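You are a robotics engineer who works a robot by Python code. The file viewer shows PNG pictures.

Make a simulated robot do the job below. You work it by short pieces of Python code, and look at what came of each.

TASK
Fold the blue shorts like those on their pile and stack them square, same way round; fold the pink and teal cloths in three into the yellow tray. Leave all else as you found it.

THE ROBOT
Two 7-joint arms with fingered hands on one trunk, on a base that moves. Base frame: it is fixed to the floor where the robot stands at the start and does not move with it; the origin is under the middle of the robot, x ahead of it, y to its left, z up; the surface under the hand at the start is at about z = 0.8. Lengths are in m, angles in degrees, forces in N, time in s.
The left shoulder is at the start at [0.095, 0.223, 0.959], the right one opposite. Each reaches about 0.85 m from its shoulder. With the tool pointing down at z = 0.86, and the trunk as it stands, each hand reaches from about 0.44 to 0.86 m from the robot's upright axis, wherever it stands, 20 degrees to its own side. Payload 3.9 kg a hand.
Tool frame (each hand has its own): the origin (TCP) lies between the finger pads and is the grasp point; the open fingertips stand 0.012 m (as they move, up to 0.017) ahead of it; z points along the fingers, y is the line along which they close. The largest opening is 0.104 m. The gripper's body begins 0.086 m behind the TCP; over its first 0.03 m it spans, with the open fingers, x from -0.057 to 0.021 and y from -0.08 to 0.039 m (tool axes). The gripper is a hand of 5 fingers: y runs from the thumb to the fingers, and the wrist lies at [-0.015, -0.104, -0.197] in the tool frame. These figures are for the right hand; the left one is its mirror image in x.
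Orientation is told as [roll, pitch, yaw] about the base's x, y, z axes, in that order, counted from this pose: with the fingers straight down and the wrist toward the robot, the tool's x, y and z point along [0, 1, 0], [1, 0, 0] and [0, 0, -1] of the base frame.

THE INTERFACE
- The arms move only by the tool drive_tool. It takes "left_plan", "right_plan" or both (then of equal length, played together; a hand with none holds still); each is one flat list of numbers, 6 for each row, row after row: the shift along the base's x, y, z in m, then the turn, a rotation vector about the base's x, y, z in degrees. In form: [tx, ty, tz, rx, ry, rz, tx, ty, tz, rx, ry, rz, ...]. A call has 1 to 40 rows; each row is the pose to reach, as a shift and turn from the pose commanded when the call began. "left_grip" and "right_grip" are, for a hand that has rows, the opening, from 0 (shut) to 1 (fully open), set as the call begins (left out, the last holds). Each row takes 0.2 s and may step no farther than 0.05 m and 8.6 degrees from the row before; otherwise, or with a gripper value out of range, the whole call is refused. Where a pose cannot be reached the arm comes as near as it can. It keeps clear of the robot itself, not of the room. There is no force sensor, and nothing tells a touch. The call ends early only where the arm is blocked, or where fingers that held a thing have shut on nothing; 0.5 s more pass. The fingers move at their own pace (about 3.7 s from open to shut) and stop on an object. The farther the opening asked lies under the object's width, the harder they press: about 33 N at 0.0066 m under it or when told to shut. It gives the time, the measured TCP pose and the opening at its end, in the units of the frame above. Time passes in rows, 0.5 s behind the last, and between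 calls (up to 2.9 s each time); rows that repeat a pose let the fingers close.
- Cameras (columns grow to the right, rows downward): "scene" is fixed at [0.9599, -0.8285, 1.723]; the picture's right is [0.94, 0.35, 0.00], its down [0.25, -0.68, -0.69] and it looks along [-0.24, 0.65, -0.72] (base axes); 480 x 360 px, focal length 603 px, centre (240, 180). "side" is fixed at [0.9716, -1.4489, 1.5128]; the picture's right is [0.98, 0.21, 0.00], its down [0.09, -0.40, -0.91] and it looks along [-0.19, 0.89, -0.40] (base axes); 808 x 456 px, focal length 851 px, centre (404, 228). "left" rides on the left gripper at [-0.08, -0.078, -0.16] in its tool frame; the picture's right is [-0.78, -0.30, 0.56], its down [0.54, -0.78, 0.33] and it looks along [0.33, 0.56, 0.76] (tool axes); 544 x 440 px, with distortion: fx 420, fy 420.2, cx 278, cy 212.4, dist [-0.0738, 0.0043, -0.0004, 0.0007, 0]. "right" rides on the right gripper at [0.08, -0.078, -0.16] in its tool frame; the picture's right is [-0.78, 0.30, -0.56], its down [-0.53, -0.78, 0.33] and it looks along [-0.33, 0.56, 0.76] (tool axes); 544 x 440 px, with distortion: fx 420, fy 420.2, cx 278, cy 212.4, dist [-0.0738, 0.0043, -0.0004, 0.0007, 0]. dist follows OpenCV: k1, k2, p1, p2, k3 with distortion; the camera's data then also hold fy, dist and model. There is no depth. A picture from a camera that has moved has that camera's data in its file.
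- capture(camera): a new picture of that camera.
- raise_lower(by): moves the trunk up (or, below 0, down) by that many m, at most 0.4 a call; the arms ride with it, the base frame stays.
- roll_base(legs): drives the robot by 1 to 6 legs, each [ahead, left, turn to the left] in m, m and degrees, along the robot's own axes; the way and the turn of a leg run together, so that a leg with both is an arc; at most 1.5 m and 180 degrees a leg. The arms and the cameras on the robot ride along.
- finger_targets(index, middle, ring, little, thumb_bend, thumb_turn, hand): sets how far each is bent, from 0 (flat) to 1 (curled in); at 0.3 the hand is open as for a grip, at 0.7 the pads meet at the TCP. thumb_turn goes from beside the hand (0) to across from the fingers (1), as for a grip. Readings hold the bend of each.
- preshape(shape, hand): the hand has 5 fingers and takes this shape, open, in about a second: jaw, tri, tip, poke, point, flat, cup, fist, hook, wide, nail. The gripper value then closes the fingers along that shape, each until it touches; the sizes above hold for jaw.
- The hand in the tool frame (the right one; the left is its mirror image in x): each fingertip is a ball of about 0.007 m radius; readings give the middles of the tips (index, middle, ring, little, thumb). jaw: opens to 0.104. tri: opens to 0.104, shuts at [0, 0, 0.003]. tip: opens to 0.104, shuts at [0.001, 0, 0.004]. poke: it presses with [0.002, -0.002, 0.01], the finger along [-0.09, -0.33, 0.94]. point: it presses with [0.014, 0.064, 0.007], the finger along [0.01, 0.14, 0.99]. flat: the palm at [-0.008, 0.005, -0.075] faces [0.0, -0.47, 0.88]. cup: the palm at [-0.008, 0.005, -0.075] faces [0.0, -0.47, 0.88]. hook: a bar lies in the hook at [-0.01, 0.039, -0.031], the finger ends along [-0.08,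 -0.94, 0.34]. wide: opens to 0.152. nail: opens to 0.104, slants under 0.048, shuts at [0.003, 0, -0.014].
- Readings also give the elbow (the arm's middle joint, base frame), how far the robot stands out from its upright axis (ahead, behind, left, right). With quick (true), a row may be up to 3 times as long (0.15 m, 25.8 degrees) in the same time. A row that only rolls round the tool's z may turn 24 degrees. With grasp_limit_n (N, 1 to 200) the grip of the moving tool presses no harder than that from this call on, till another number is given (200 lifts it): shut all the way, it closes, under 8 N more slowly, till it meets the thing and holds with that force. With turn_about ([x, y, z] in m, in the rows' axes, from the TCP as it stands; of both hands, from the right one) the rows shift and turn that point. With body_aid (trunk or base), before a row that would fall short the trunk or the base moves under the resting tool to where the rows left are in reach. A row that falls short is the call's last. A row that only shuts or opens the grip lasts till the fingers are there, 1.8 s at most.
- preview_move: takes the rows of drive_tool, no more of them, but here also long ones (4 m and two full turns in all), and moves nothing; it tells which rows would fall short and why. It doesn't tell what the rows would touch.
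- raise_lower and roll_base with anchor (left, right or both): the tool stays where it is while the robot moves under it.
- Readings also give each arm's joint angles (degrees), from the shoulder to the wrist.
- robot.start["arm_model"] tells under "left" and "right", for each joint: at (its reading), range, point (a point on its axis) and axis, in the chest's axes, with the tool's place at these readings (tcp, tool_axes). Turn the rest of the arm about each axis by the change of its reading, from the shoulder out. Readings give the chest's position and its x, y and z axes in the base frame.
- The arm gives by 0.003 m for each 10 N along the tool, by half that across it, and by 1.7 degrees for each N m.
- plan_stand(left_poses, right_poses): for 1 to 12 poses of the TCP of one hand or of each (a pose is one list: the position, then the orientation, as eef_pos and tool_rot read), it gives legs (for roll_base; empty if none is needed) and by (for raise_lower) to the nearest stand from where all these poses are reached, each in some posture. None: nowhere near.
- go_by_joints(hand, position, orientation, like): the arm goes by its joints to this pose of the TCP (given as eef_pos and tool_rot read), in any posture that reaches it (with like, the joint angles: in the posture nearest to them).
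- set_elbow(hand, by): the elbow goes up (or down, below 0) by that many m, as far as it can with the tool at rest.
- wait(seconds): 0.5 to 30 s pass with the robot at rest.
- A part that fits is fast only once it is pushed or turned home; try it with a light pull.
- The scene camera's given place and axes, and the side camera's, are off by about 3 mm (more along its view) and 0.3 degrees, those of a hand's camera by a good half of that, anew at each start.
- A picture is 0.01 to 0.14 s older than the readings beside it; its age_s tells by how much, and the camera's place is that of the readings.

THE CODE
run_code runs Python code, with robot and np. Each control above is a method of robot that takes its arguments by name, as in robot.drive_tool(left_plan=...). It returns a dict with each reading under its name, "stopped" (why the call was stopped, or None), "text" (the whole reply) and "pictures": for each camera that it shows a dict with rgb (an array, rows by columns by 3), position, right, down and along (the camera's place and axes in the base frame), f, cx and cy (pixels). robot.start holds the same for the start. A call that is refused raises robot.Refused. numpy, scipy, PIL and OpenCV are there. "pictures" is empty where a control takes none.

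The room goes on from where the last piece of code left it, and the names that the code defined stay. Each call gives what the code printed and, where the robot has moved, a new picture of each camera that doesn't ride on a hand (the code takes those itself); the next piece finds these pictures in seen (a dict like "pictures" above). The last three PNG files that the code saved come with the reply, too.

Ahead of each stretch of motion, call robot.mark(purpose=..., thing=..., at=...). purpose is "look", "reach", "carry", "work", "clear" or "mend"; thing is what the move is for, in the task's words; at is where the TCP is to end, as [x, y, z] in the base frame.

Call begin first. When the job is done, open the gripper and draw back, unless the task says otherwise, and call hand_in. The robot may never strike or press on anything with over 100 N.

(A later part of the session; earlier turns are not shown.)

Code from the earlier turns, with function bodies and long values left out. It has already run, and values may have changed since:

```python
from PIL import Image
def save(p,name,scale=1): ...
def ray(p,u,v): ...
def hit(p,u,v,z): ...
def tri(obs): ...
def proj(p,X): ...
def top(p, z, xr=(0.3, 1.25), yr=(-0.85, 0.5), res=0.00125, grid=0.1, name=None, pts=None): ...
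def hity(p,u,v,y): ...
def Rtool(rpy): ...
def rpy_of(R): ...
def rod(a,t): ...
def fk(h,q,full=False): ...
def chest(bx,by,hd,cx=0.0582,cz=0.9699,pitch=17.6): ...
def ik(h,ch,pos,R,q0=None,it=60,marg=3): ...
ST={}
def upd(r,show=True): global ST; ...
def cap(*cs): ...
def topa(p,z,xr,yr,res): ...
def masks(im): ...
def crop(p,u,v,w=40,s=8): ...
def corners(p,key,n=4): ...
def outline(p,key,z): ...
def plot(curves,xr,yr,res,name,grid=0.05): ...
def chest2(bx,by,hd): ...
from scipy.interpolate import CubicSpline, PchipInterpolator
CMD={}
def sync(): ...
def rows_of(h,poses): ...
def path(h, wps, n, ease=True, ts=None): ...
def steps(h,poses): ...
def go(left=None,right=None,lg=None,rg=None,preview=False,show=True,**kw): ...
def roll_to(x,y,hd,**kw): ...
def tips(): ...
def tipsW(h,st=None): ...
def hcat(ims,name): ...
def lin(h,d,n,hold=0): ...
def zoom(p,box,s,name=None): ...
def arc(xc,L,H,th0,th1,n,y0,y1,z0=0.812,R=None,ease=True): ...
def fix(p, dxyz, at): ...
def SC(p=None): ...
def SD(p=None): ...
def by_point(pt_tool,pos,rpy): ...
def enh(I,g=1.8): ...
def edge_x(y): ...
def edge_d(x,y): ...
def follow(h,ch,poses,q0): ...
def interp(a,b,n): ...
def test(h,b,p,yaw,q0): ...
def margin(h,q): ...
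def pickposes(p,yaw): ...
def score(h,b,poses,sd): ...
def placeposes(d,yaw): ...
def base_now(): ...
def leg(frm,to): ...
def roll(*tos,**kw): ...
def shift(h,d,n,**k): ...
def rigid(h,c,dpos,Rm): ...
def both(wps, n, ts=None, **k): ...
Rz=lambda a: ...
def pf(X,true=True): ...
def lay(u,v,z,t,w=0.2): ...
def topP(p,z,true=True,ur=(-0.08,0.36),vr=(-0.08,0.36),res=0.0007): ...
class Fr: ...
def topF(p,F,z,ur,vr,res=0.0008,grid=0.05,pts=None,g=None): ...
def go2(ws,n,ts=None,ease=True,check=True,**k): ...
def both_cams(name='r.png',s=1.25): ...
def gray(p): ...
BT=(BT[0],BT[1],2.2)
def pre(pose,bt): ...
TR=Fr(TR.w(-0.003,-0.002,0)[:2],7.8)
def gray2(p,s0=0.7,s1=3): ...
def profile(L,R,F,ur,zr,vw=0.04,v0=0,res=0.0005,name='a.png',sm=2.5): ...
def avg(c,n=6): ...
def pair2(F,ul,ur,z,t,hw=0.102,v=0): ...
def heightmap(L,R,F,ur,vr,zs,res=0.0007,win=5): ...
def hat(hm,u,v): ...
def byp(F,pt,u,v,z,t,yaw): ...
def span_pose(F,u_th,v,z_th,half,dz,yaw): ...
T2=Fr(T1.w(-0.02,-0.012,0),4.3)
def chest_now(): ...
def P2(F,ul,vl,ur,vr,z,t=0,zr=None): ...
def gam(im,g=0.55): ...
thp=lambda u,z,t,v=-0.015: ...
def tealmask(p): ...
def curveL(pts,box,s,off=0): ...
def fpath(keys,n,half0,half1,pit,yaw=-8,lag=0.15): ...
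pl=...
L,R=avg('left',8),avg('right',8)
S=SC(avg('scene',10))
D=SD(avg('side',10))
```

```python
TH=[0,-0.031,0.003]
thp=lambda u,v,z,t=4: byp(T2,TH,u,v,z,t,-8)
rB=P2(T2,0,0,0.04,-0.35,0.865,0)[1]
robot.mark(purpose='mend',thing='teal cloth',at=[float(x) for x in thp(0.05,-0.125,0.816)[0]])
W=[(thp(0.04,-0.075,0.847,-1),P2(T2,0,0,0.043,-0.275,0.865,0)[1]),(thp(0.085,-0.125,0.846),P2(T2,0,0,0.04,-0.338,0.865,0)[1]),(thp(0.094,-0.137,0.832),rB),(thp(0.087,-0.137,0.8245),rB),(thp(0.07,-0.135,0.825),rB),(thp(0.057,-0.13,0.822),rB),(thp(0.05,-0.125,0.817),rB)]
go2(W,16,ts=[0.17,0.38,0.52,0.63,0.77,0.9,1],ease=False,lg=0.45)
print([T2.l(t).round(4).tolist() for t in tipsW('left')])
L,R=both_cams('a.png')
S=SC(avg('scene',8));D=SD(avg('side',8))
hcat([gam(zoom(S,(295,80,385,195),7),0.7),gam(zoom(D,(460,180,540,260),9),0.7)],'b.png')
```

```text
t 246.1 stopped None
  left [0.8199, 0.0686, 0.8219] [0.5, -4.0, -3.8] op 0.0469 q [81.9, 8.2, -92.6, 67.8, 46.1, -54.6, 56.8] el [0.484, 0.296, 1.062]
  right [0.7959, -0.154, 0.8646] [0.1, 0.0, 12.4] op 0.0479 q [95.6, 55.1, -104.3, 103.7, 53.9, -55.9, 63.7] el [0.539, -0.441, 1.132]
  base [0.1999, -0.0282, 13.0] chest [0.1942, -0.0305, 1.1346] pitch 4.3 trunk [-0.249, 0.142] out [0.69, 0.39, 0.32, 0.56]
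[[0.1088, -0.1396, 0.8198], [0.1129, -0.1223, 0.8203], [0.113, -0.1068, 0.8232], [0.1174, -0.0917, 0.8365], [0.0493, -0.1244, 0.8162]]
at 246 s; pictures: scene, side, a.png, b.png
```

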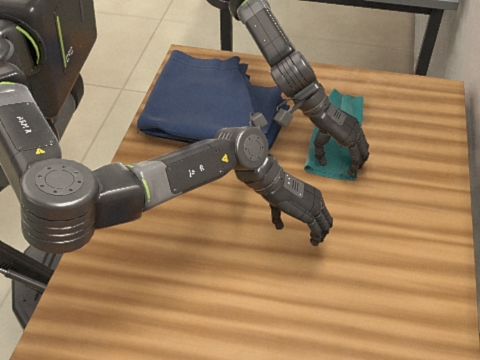

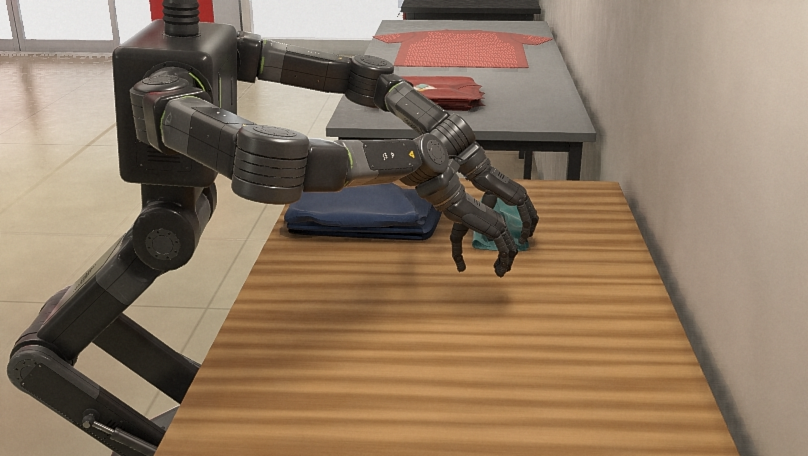

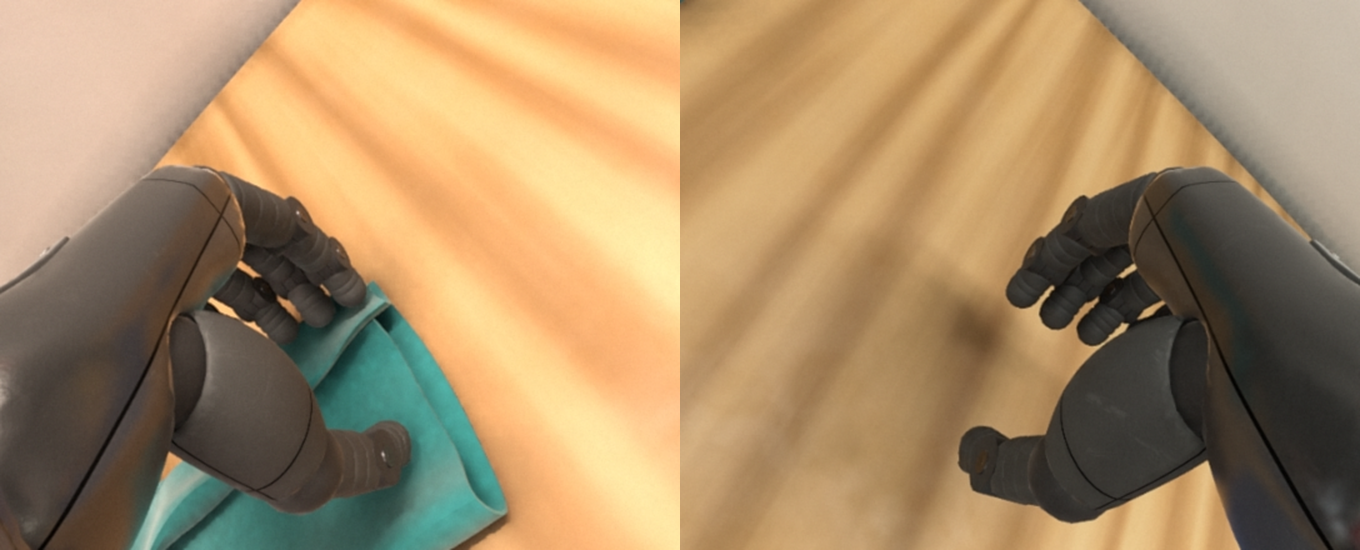

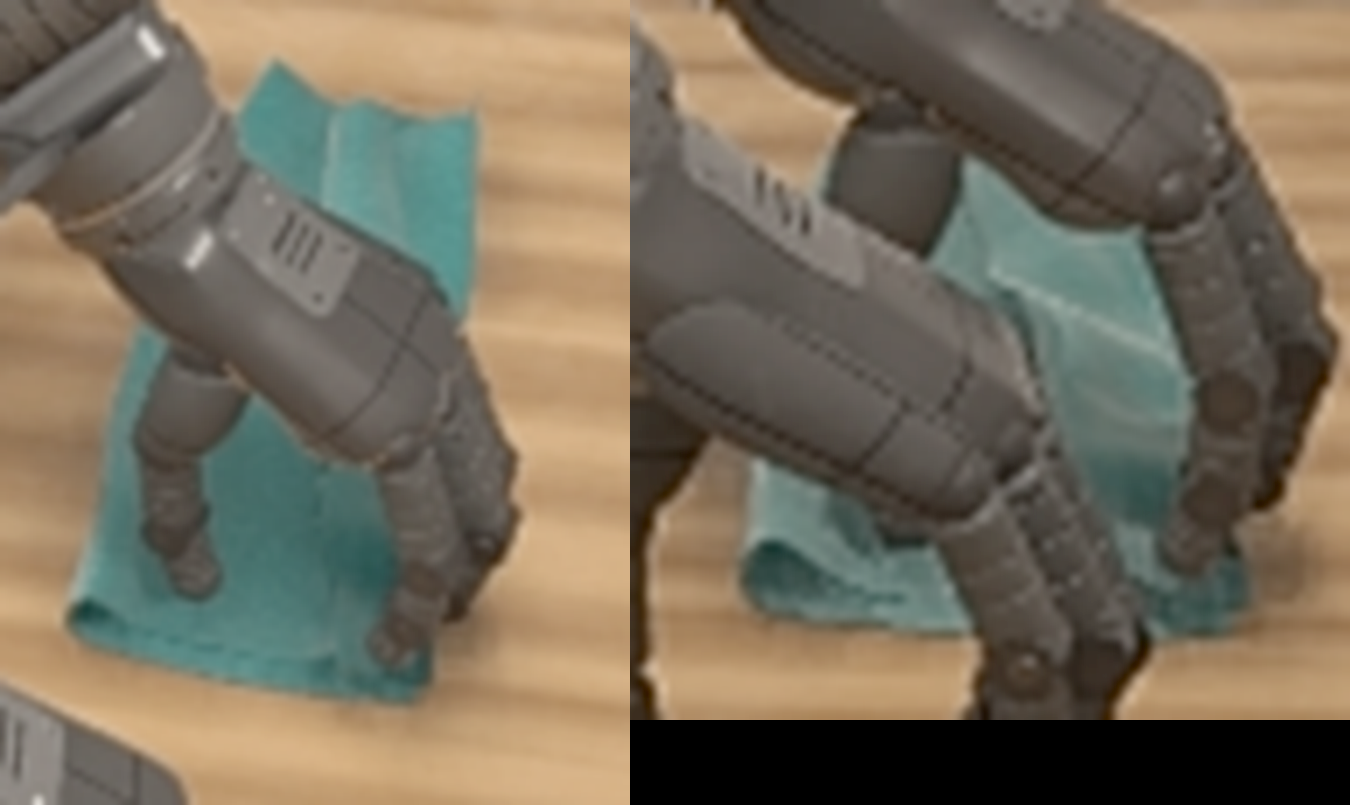

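```python
h1=P2(T2,0.018,0.100,0.022,-0.112,0.852,0)
robot.mark(purpose='mend',thing='teal cloth',at=[float(x) for x in h1[0][0]])
go(left=path('left',[(CMD['left'][0]+np.array([0,0.003,0.024]),CMD['left'][1])],2,ease=False),show=False)
W=[P2(T2,0.05,-0.02,0.033,-0.24,0.862,1),h1]
go2(W,10,lg=0.28,rg=0.28)
L,R=avg('left',4),avg('right',4)
hcat([topF(p,T2,0.808,(-0.04,0.18),(-0.2,0.2),res=0.0006,grid=0.02) for p in (L,R)],'c.png')
both_cams('a.png')
S=SC(avg('scene',8));D=SD(avg('side',8))
hcat([gam(zoom(S,(295,80,385,195),7),0.7),gam(zoom(D,(460,180,540,260),9),0.7)],'b.png')
```

```text
t 250.0 stopped None
  left [0.7409, 0.2937, 0.8515] [-0.1, -0.2, -3.6] op 0.0283 q [85.1, 43.6, -90.9, 89.1, 61.2, -51.3, 38.2] el [0.372, 0.459, 1.091]
  right [0.7601, 0.0823, 0.8527] [0.1, 0.0, 12.3] op 0.0273 q [92.4, 18.5, -101.9, 89.2, 50.5, -69.2, 83.3] el [0.61, -0.248, 1.1171]
  base [0.1999, -0.0282, 13.0] chest [0.1941, -0.028, 1.1337] pitch 4.4 trunk [-0.249, 0.142] out [0.66, 0.39, 0.5, 0.38]
at 250 s; pictures: scene, side, c.png, a.png, b.png
```

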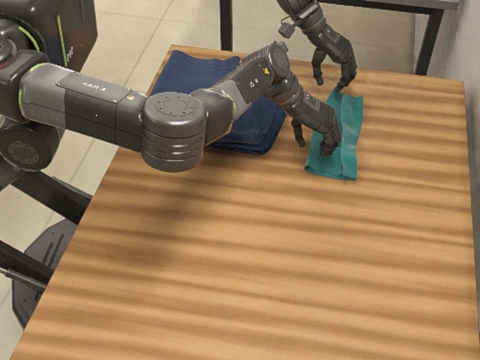

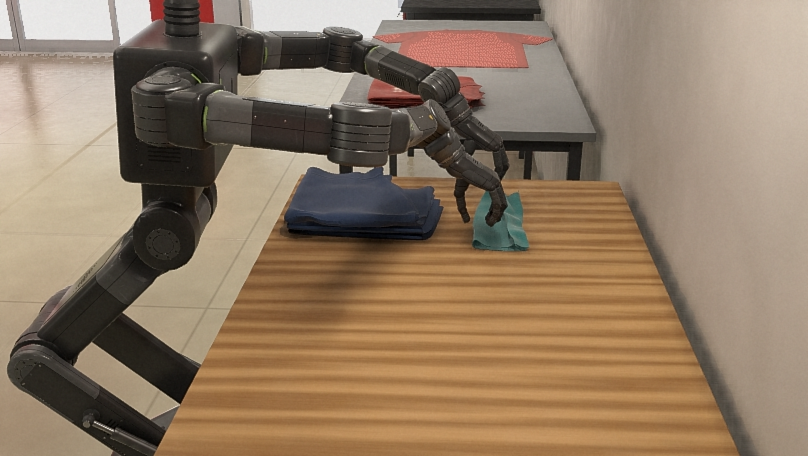

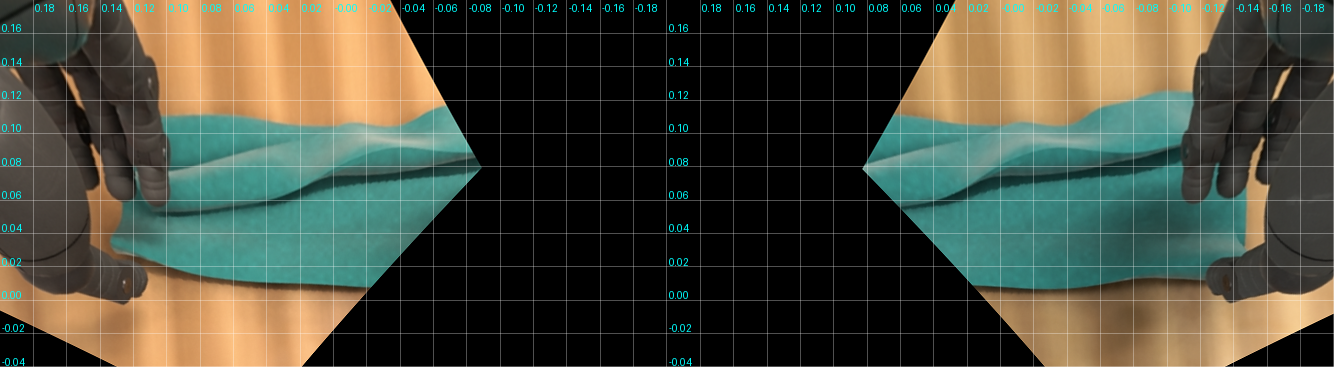

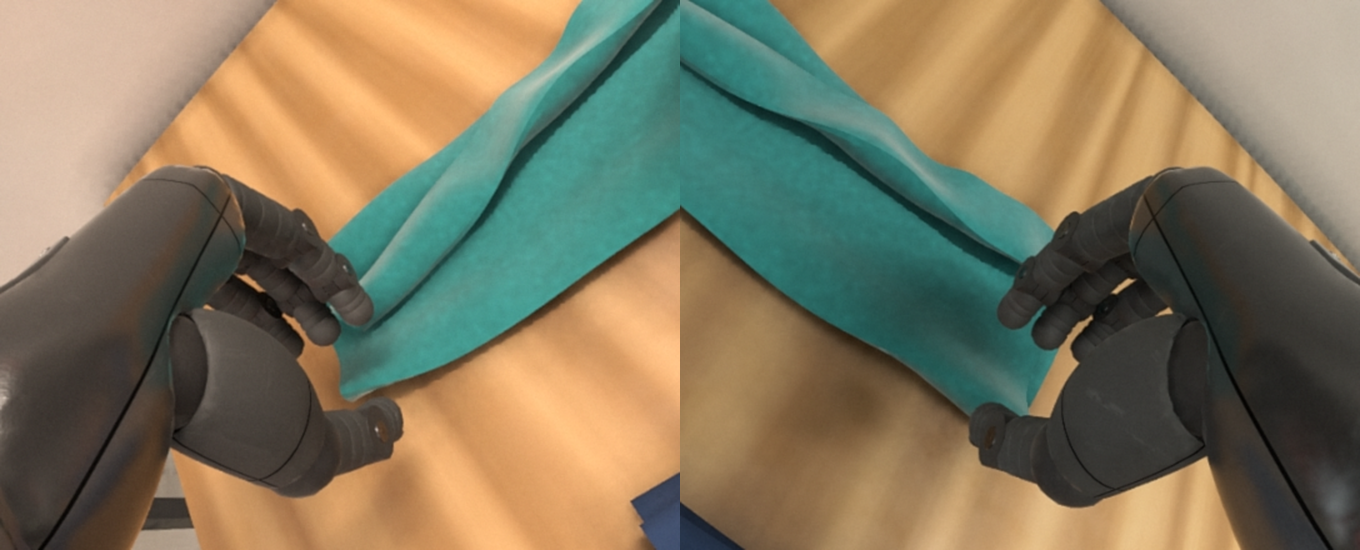

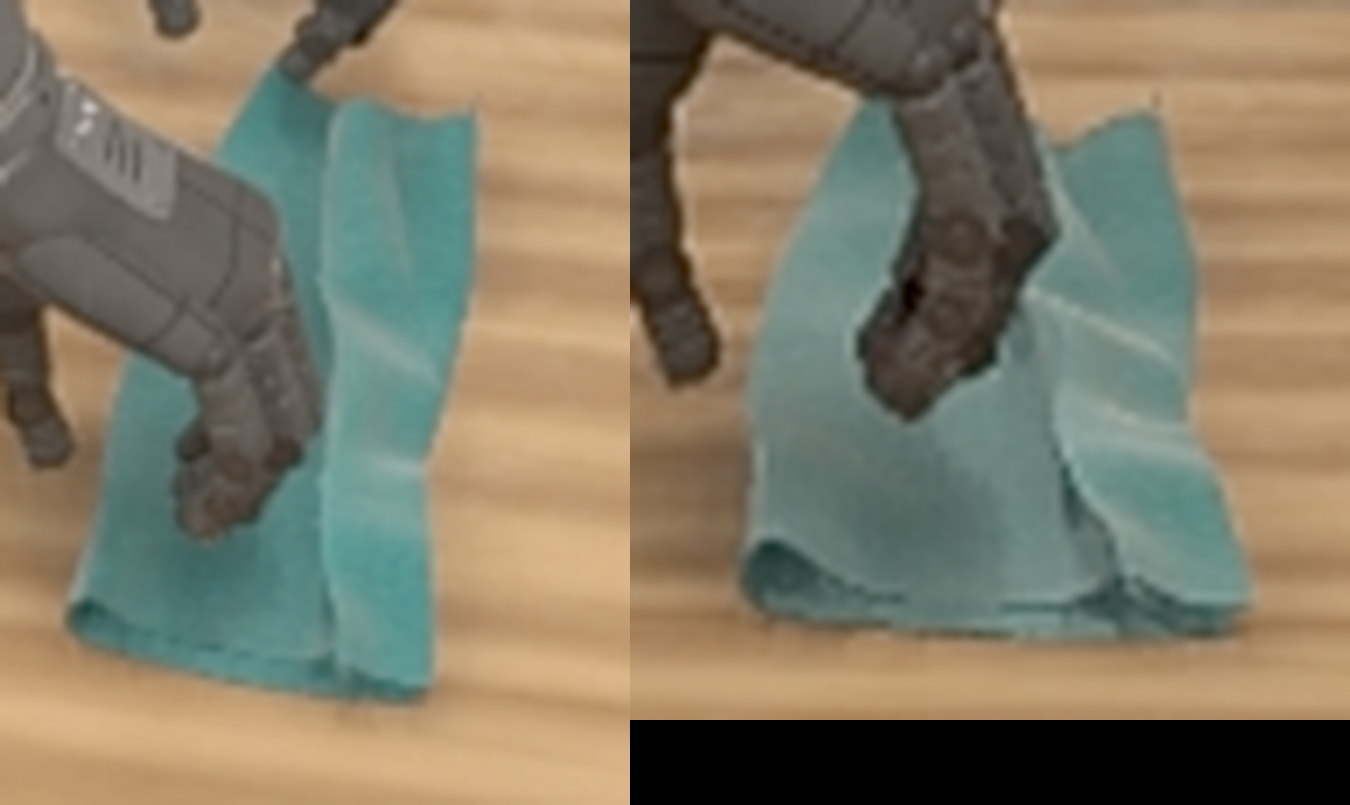

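```python
g=P2(T2,0.019,0.097,0.019,-0.109,0.8085,2)
robot.mark(purpose='mend',thing='teal cloth',at=[float(x) for x in g[0][0]])
go2([g],4,show=False)
go2([g,g],7,ts=[0.5,1],ease=False,lg=0,rg=0)
for h in ['left','right']: print(T2.l(ST[h+'_eef_pos']).round(4),ST[h+'_fingertips'])
L,R=avg('left',4),avg('right',4)
hcat([topF(p,T2,0.808,(-0.04,0.18),(-0.2,0.2),res=0.0006,grid=0.02) for p in (L,R)],'c.png')
both_cams('a.png')
S=SC(avg('scene',8));D=SD(avg('side',8))
hcat([gam(zoom(S,(295,80,385,195),7),0.7),gam(zoom(D,(460,180,540,260),9),0.7)],'b.png')
```

```text
t 254.4 stopped None
  left [0.7425, 0.2892, 0.8131] [0.2, -2.5, -3.8] op 0.0 q [80.0, 42.6, -91.1, 87.8, 54.0, -46.2, 41.7] el [0.372, 0.455, 1.068]
  right [0.7555, 0.0871, 0.8133] [0.0, -2.2, 12.4] op 0.0 q [87.7, 17.1, -103.6, 87.9, 43.2, -67.4, 87.2] el [0.607, -0.241, 1.091]
  base [0.1999, -0.0282, 13.0] chest [0.1916, -0.0286, 1.1338] pitch 4.2 trunk [-0.249, 0.142] out [0.65, 0.4, 0.5, 0.37]
[0.0193 0.0965 0.8131] [[-0.0075, 0.0033, 0.0041], [0.0088, 0.0033, 0.0038], [0.0272, -0.0005, 0.0009], [0.0428, 0.0018, -0.0119], [0.0008, -0.0079, 0.0045]]
[ 0.0171 -0.106   0.8133] [[0.0067, 0.001, 0.004], [-0.012, 0.0002, 0.004], [-0.028, -0.0001, 0.0003], [-0.0412, 0.0015, -0.0123], [-0.0016, -0.0096, 0.0034]]
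at 254 s; pictures: scene, side, c.png, a.png, b.png
```

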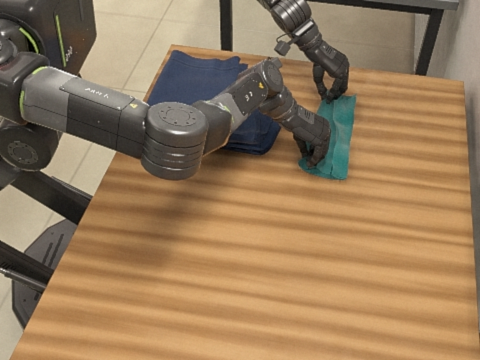

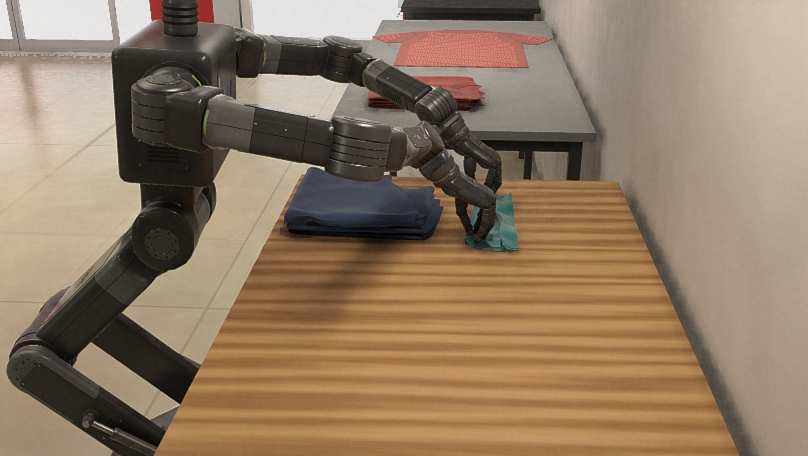

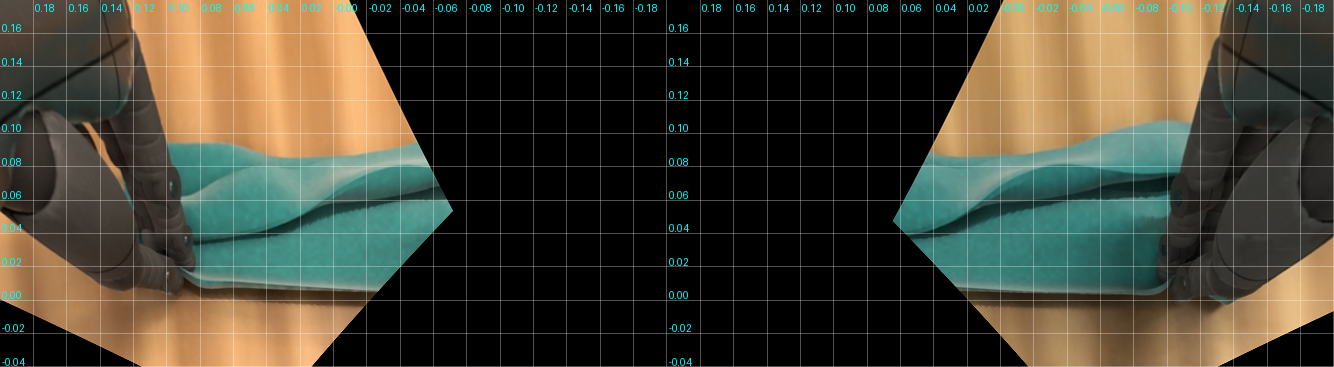

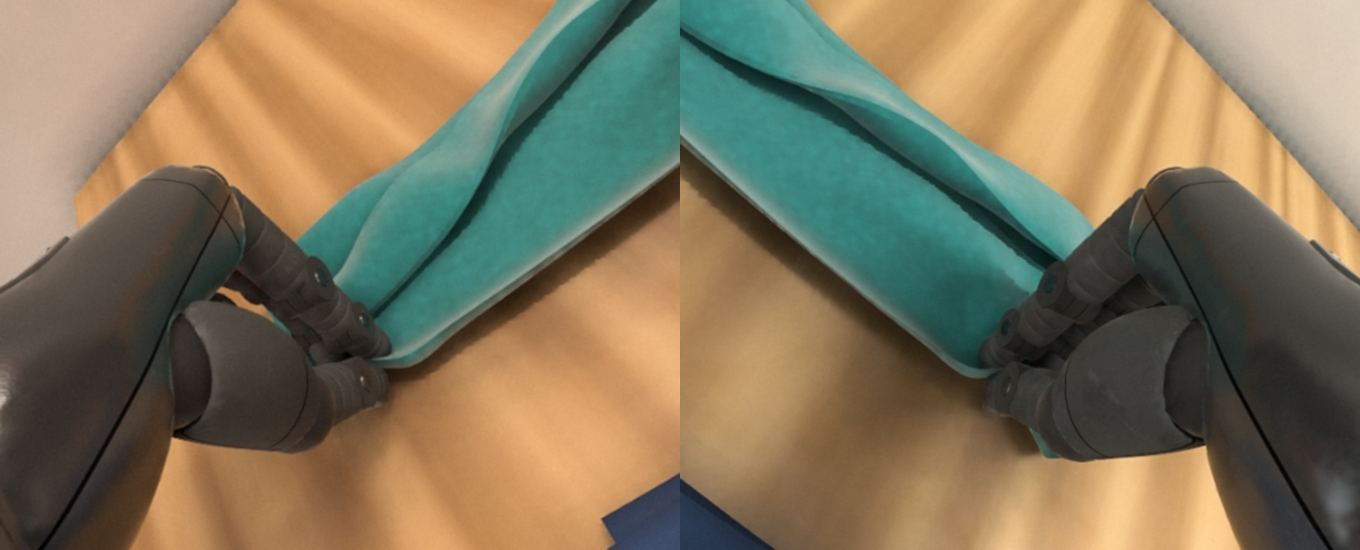

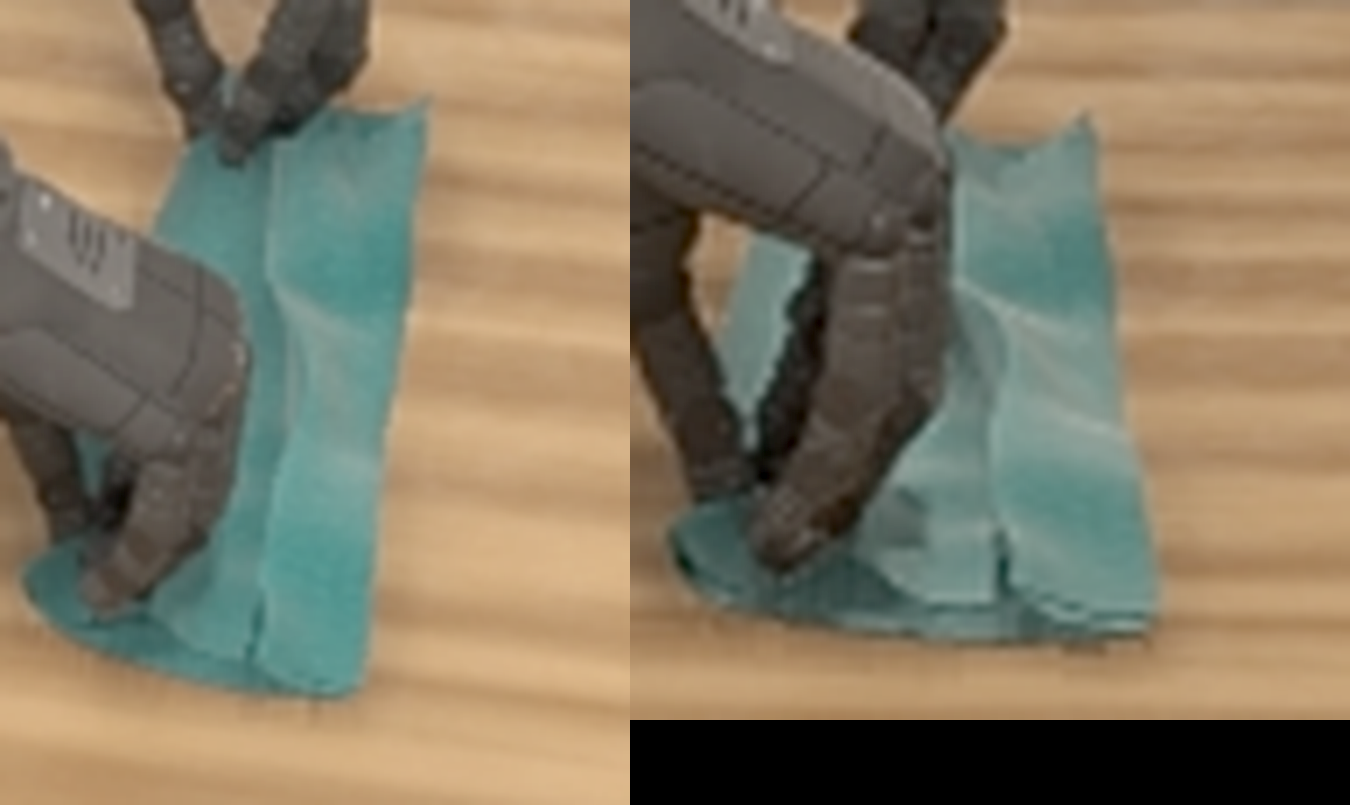

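```python
print(BT)
hw=0.103
hv=TR.pair(0.135,0.0,1.06,20,hw=hw)
end=(pre(hv[0],BT),pre(hv[1],BT))
print([T2.l(e[0]).round(3) for e in end])
W=[P2(T2,0.019,0.097,0.019,-0.109,0.86,4),P2(T2,0.025,0.097,0.027,-0.109,0.94,10),P2(T2,0.04,0.085,0.052,-0.1205,1.005,16),end]
robot.mark(purpose='carry',thing='teal cloth',at=[float(x) for x in end[0][0]])
lp=path('left',[w[0] for w in W],18); rp=path('right',[w[1] for w in W],18)
print([round(float(np.linalg.norm(a[0]-b[0])),4) for a,b in zip(lp,rp)])
go2(W,18)
both_cams('a.png')
S=SC(avg('scene',4));D=SD(avg('side',4))
hcat([gam(zoom(S,(280,10,440,200),4),0.8),gam(zoom(D,(440,60,620,260),4),0.8)],'b.png')
```

```text
(np.float64(0.35204707696616416), np.float64(-0.8481949066684894), 2.2)
[array([ 0.08 , -0.052,  1.06 ]), array([ 0.132, -0.251,  1.06 ])]
[0.206, 0.206, 0.206, 0.206, 0.206, 0.206, 0.2061, 0.2067, 0.207, 0.2072, 0.2077, 0.2078, 0.2075, 0.2072, 0.2068, 0.2064, 0.2062, 0.206]
t 258.5 stopped None
  left [0.8145, 0.1437, 1.0595] [3.2, -19.7, 10.0] op 0.0 q [101.0, 19.4, -84.9, 87.8, 42.8, -76.7, 68.2] el [0.463, 0.357, 1.171]
  right [0.8809, -0.0497, 1.0606] [-3.0, -19.8, 27.4] op 0.0 q [108.1, 42.9, -95.7, 90.8, 59.8, -50.4, 47.0] el [0.57, -0.383, 1.19]
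  base [0.1999, -0.0282, 13.0] chest [0.1947, -0.0302, 1.1339] pitch 4.4 trunk [-0.249, 0.142] out [0.69, 0.39, 0.38, 0.5]
at 259 s; pictures: scene, side, a.png, b.png
```

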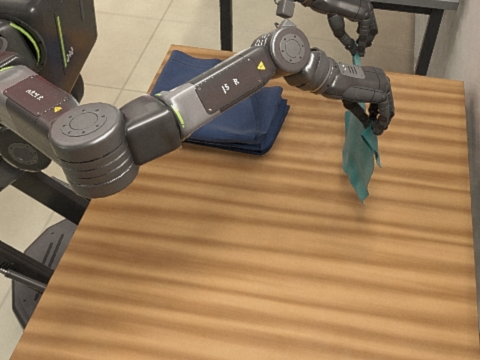

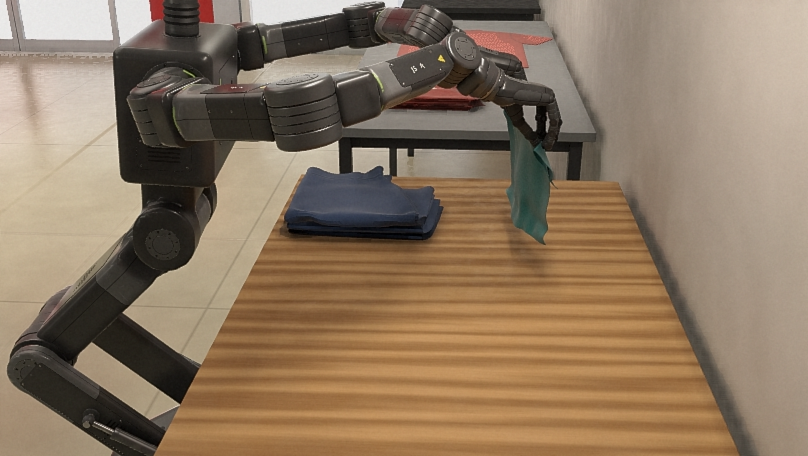

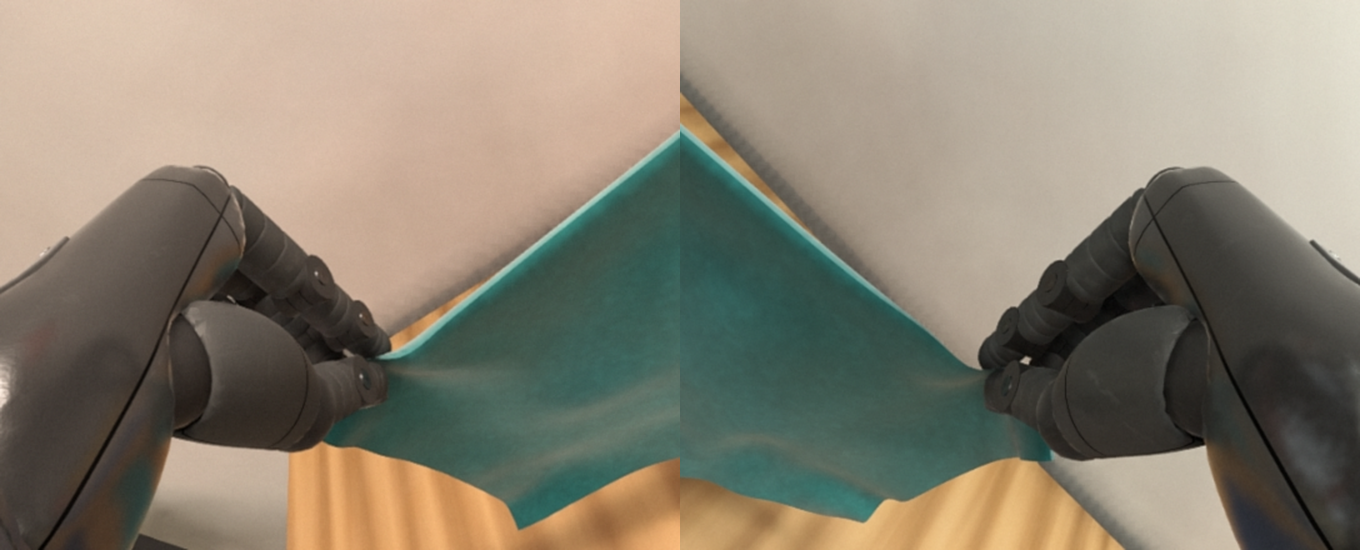

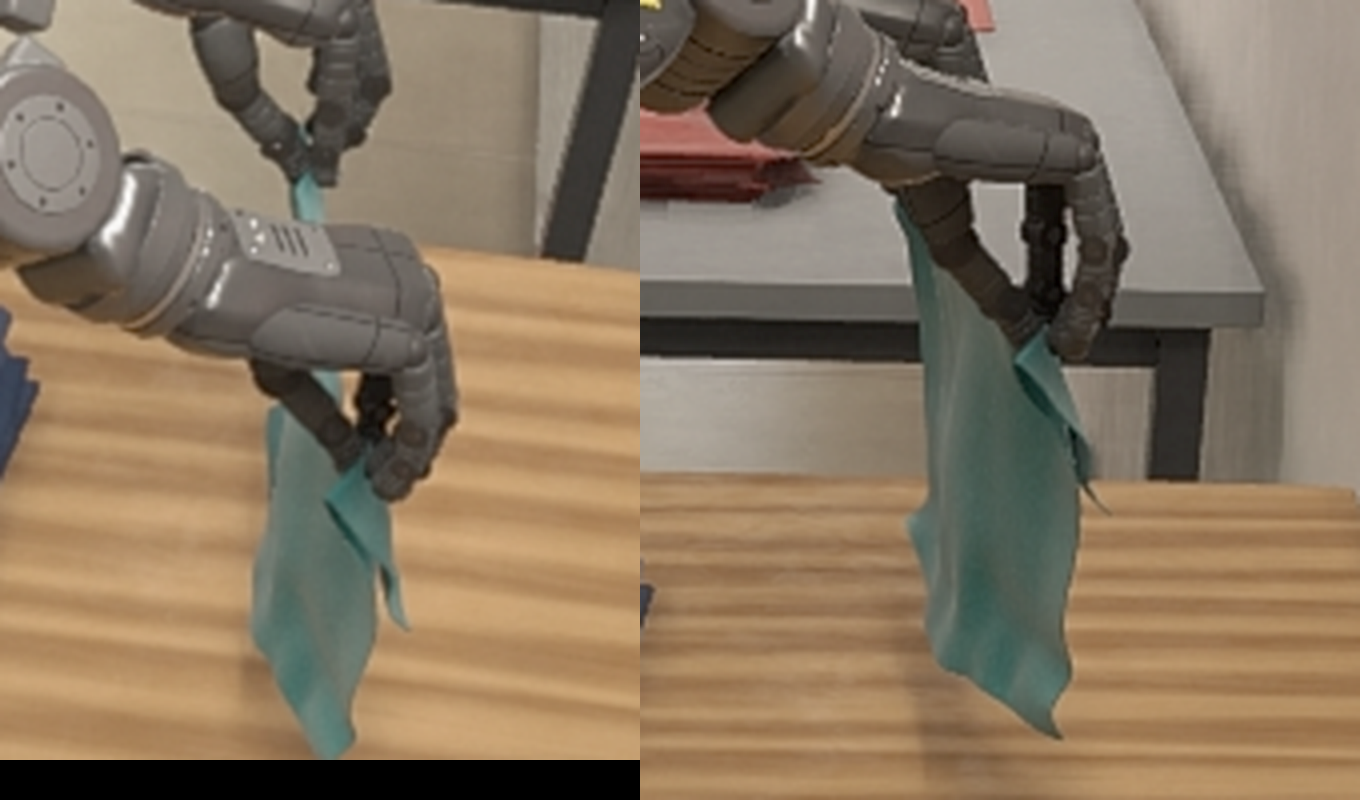

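```python
S=SC(avg('scene',8));D=SD(avg('side',8)); L,R=avg('left',4),avg('right',4)
hcat([gam(zoom(S,(330,100,400,215),7),0.8),gam(zoom(D,(495,130,575,255),7),0.8)],'b.png')
print('R corner',tri([(S,363,203),(D,545,244.5)]),'A corner',tri([(S,382,167.5),(D,557.5,188)]))
print(tri([(R,(866-680)/1.25,522/1.25),(L,519/1.25,529/1.25)]))
hcat([gam(Image.fromarray(p['rgb']).crop((0,240,544,440)).resize((816,300)),0.6) for p in (L,R)],'a.png')
print(tipsW('left')[[0,4]],tipsW('right')[[0,4]])
```

```text
R corner (array([ 0.9173, -0.0512,  0.8733]), [0.0018, 0.0018]) A corner (array([ 0.934 , -0.0646,  0.9874]), [0.0002, 0.0002])
(array([ 0.6742, -0.0123,  1.2774]), [0.0008, 0.0008])
[[0.8214 0.1374 1.0565]
 [0.8085 0.1437 1.0526]] [[ 0.8801 -0.0428  1.0569]
 [ 0.8747 -0.0549  1.0542]]
at 260 s; pictures: b.png, a.png
```

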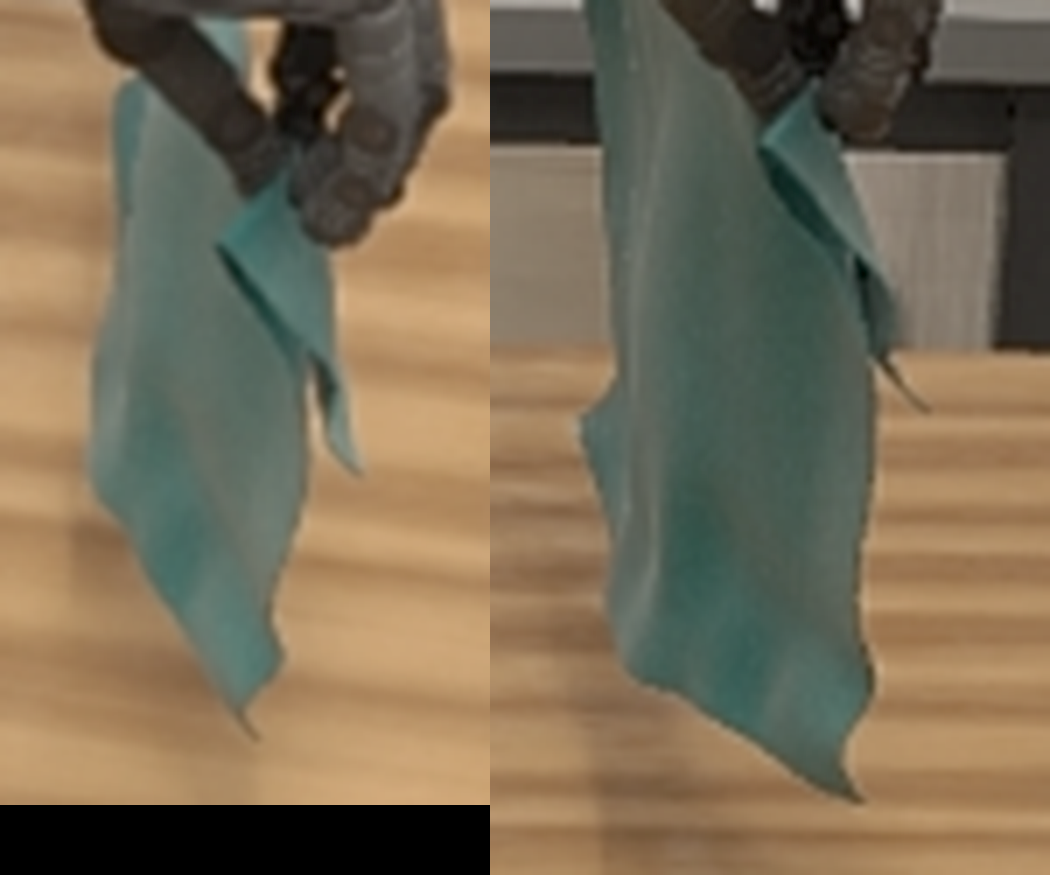

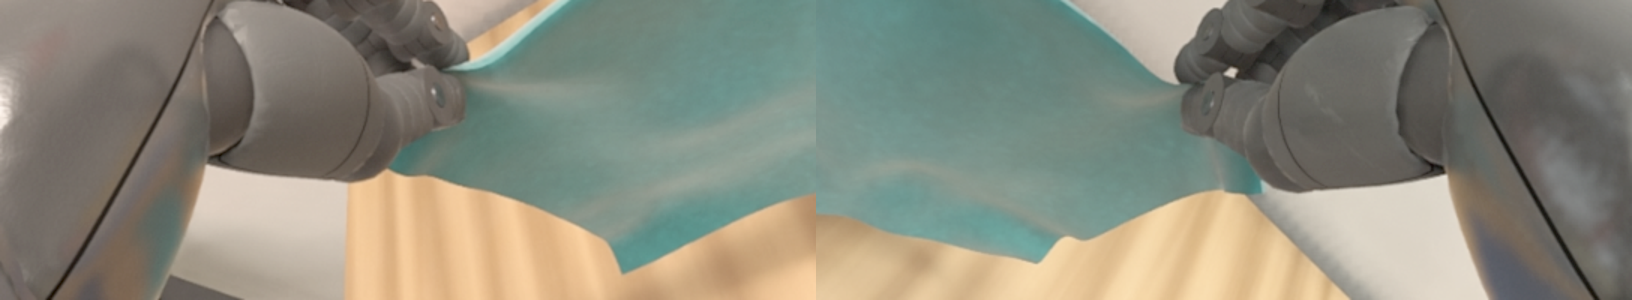

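```python
robot.mark(purpose='carry',thing='teal cloth',at=[float(x) for x in hv[0][0]])
r=roll((0.342,-0.855,2.2))
L,R=avg('left',4),avg('right',4)
both_cams('a.png')
hcat([topF(p,TR,0.85,(-0.02,0.4),(-0.25,0.25),res=0.0008,grid=0.02) for p in (L,R)],'c.png')
```

```text
t 265.1 stopped None
  left [0.9765, -0.7776, 1.0594] [3.1, -19.6, -0.3] op 0.0 q [101.0, 19.3, -84.9, 87.6, 42.7, -77.1, 68.5] el [0.671, -0.504, 1.171]
  right [1.0052, -0.9804, 1.0602] [-3.0, -19.8, 16.6] op 0.0 q [108.1, 42.9, -95.7, 90.8, 59.7, -50.3, 47.0] el [0.637, -1.25, 1.19]
  base [0.3416, -0.8287, 2.3] chest [0.3347, -0.8328, 1.1339] pitch 4.4 trunk [-0.249, 0.142] out [0.69, 0.39, 0.38, 0.5]
  heading by chest 2.49
at 265 s; pictures: scene, side, a.png, c.png
```

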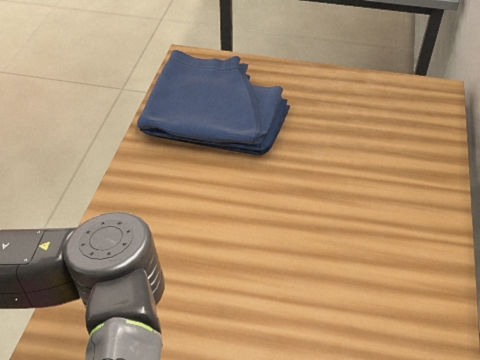

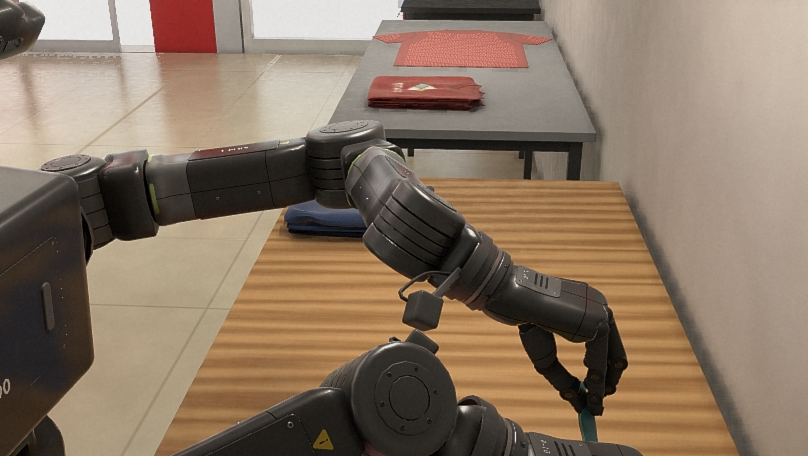

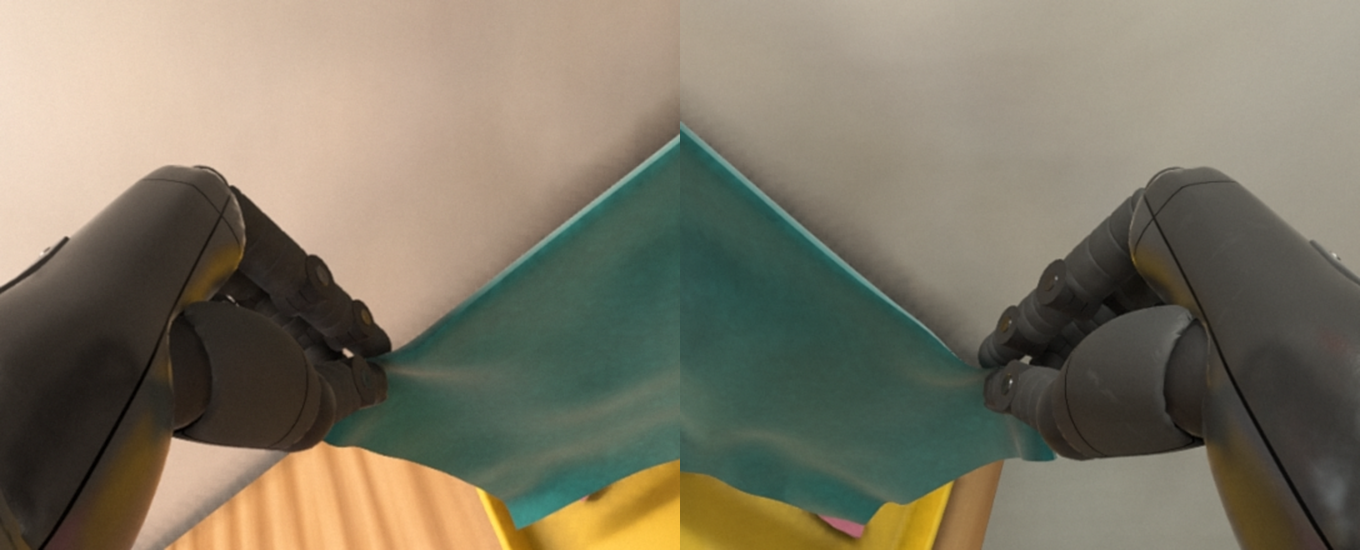

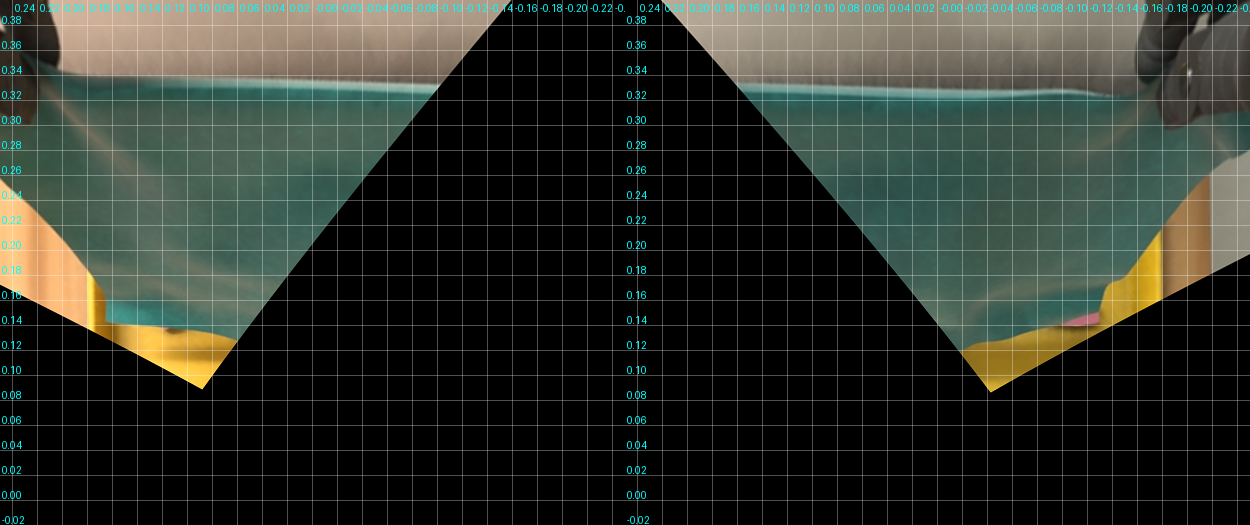

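```python
tp=lambda u,z,t,v=0.0: TR.pair(u,v,z,t,hw=0.103)
W=[tp(0.19,1.042,19,0.006),tp(0.218,1.015,17),tp(0.2,0.996,14),tp(0.16,0.984,9),tp(0.122,0.967,4),tp(0.092,0.948,1)]
robot.mark(purpose='carry',thing='teal cloth',at=[float(x) for x in W[-1][0][0]])
go2(W,17,ts=[0.2,0.36,0.5,0.66,0.83,1])
L,R=avg('left',4),avg('right',4)
both_cams('a.png')
hcat([topF(p,TR,0.807,(-0.02,0.32),(-0.22,0.22),res=0.0007,grid=0.02) for p in (L,R)],'c.png')
```

```text
t 268.9 stopped None
  left [0.9456, -0.8021, 0.9481] [0.0, -1.3, 0.0] op 0.0 q [92.3, 15.3, -84.9, 81.1, 52.8, -77.1, 65.9] el [0.68, -0.526, 1.123]
  right [0.9739, -1.0052, 0.948] [-0.2, -1.1, 15.8] op 0.0 q [101.5, 42.4, -98.8, 85.7, 73.4, -54.2, 37.2] el [0.644, -1.248, 1.162]
  base [0.3416, -0.8288, 2.3] chest [0.3346, -0.8328, 1.1348] pitch 4.3 trunk [-0.249, 0.142] out [0.67, 0.39, 0.36, 0.5]
at 269 s; pictures: scene, side, a.png, c.png
```

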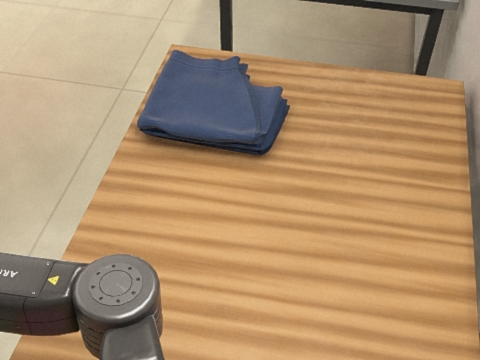

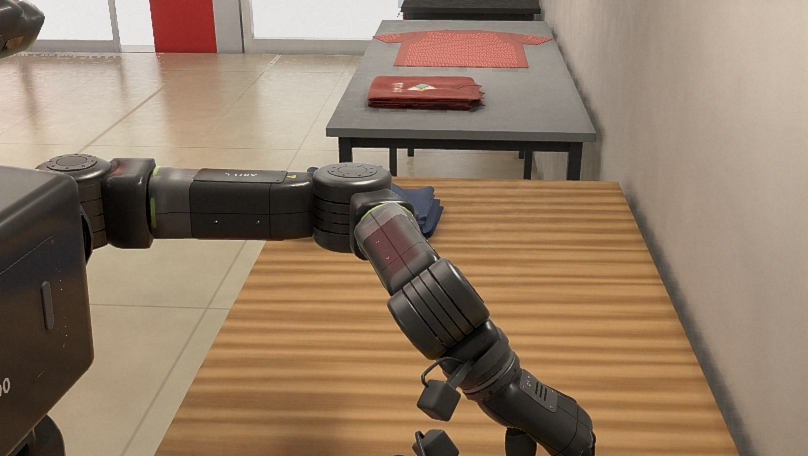

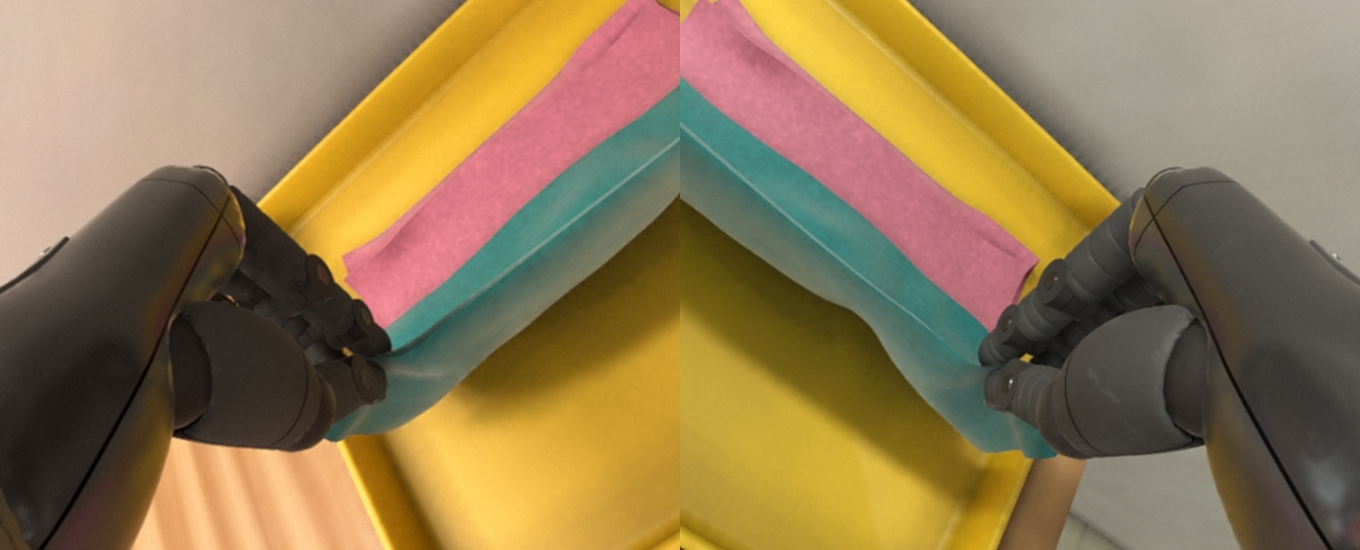

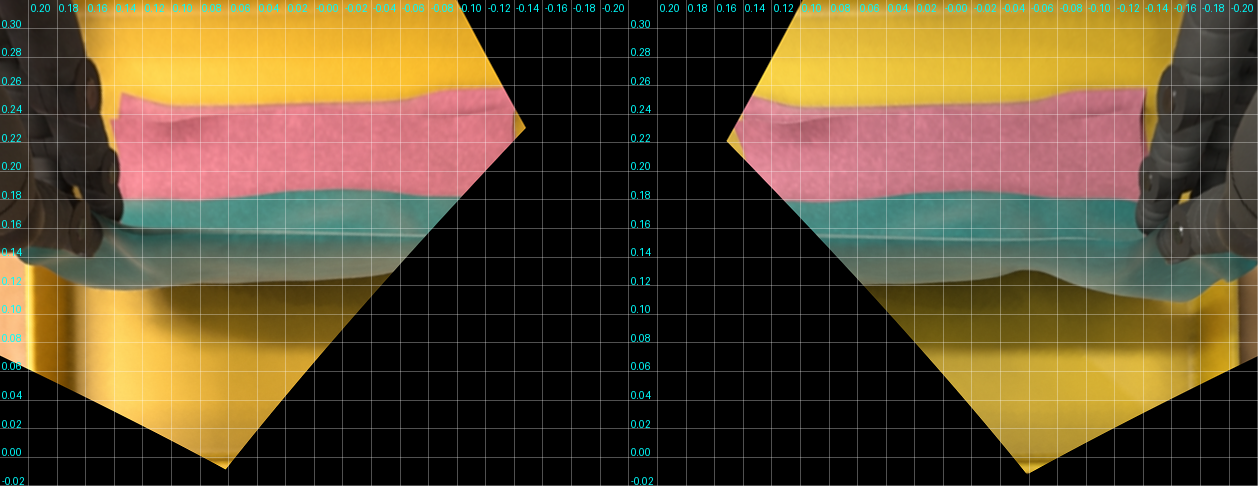

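```python
W=[tp(0.062,0.943,0),tp(0.042,0.922,0),tp(0.036,0.897,0)]
go2(W,8)
L,R=avg('left',4),avg('right',4)
both_cams('a.png')
hcat([topF(p,TR,0.807,(-0.02,0.32),(-0.22,0.22),res=0.0007,grid=0.02) for p in (L,R)],'c.png')
profile(L,R,TR,(0.0,0.28),(0.79,0.91),vw=0.04,name='b.png')
```

```text
t 271.2 stopped None
  left [0.8898, -0.8094, 0.8966] [0.0, -0.1, 0.1] op 0.0 q [87.8, 18.1, -88.1, 93.4, 47.9, -79.9, 76.1] el [0.674, -0.511, 1.096]
  right [0.9178, -1.0125, 0.8965] [0.0, -0.1, 15.7] op 0.0 q [98.4, 49.2, -102.2, 99.4, 64.2, -52.6, 47.7] el [0.62, -1.278, 1.144]
  base [0.3416, -0.8288, 2.3] chest [0.3345, -0.8328, 1.1338] pitch 4.4 trunk [-0.249, 0.142] out [0.61, 0.39, 0.36, 0.53]
at 271 s; pictures: scene, side, a.png, c.png, b.png
```

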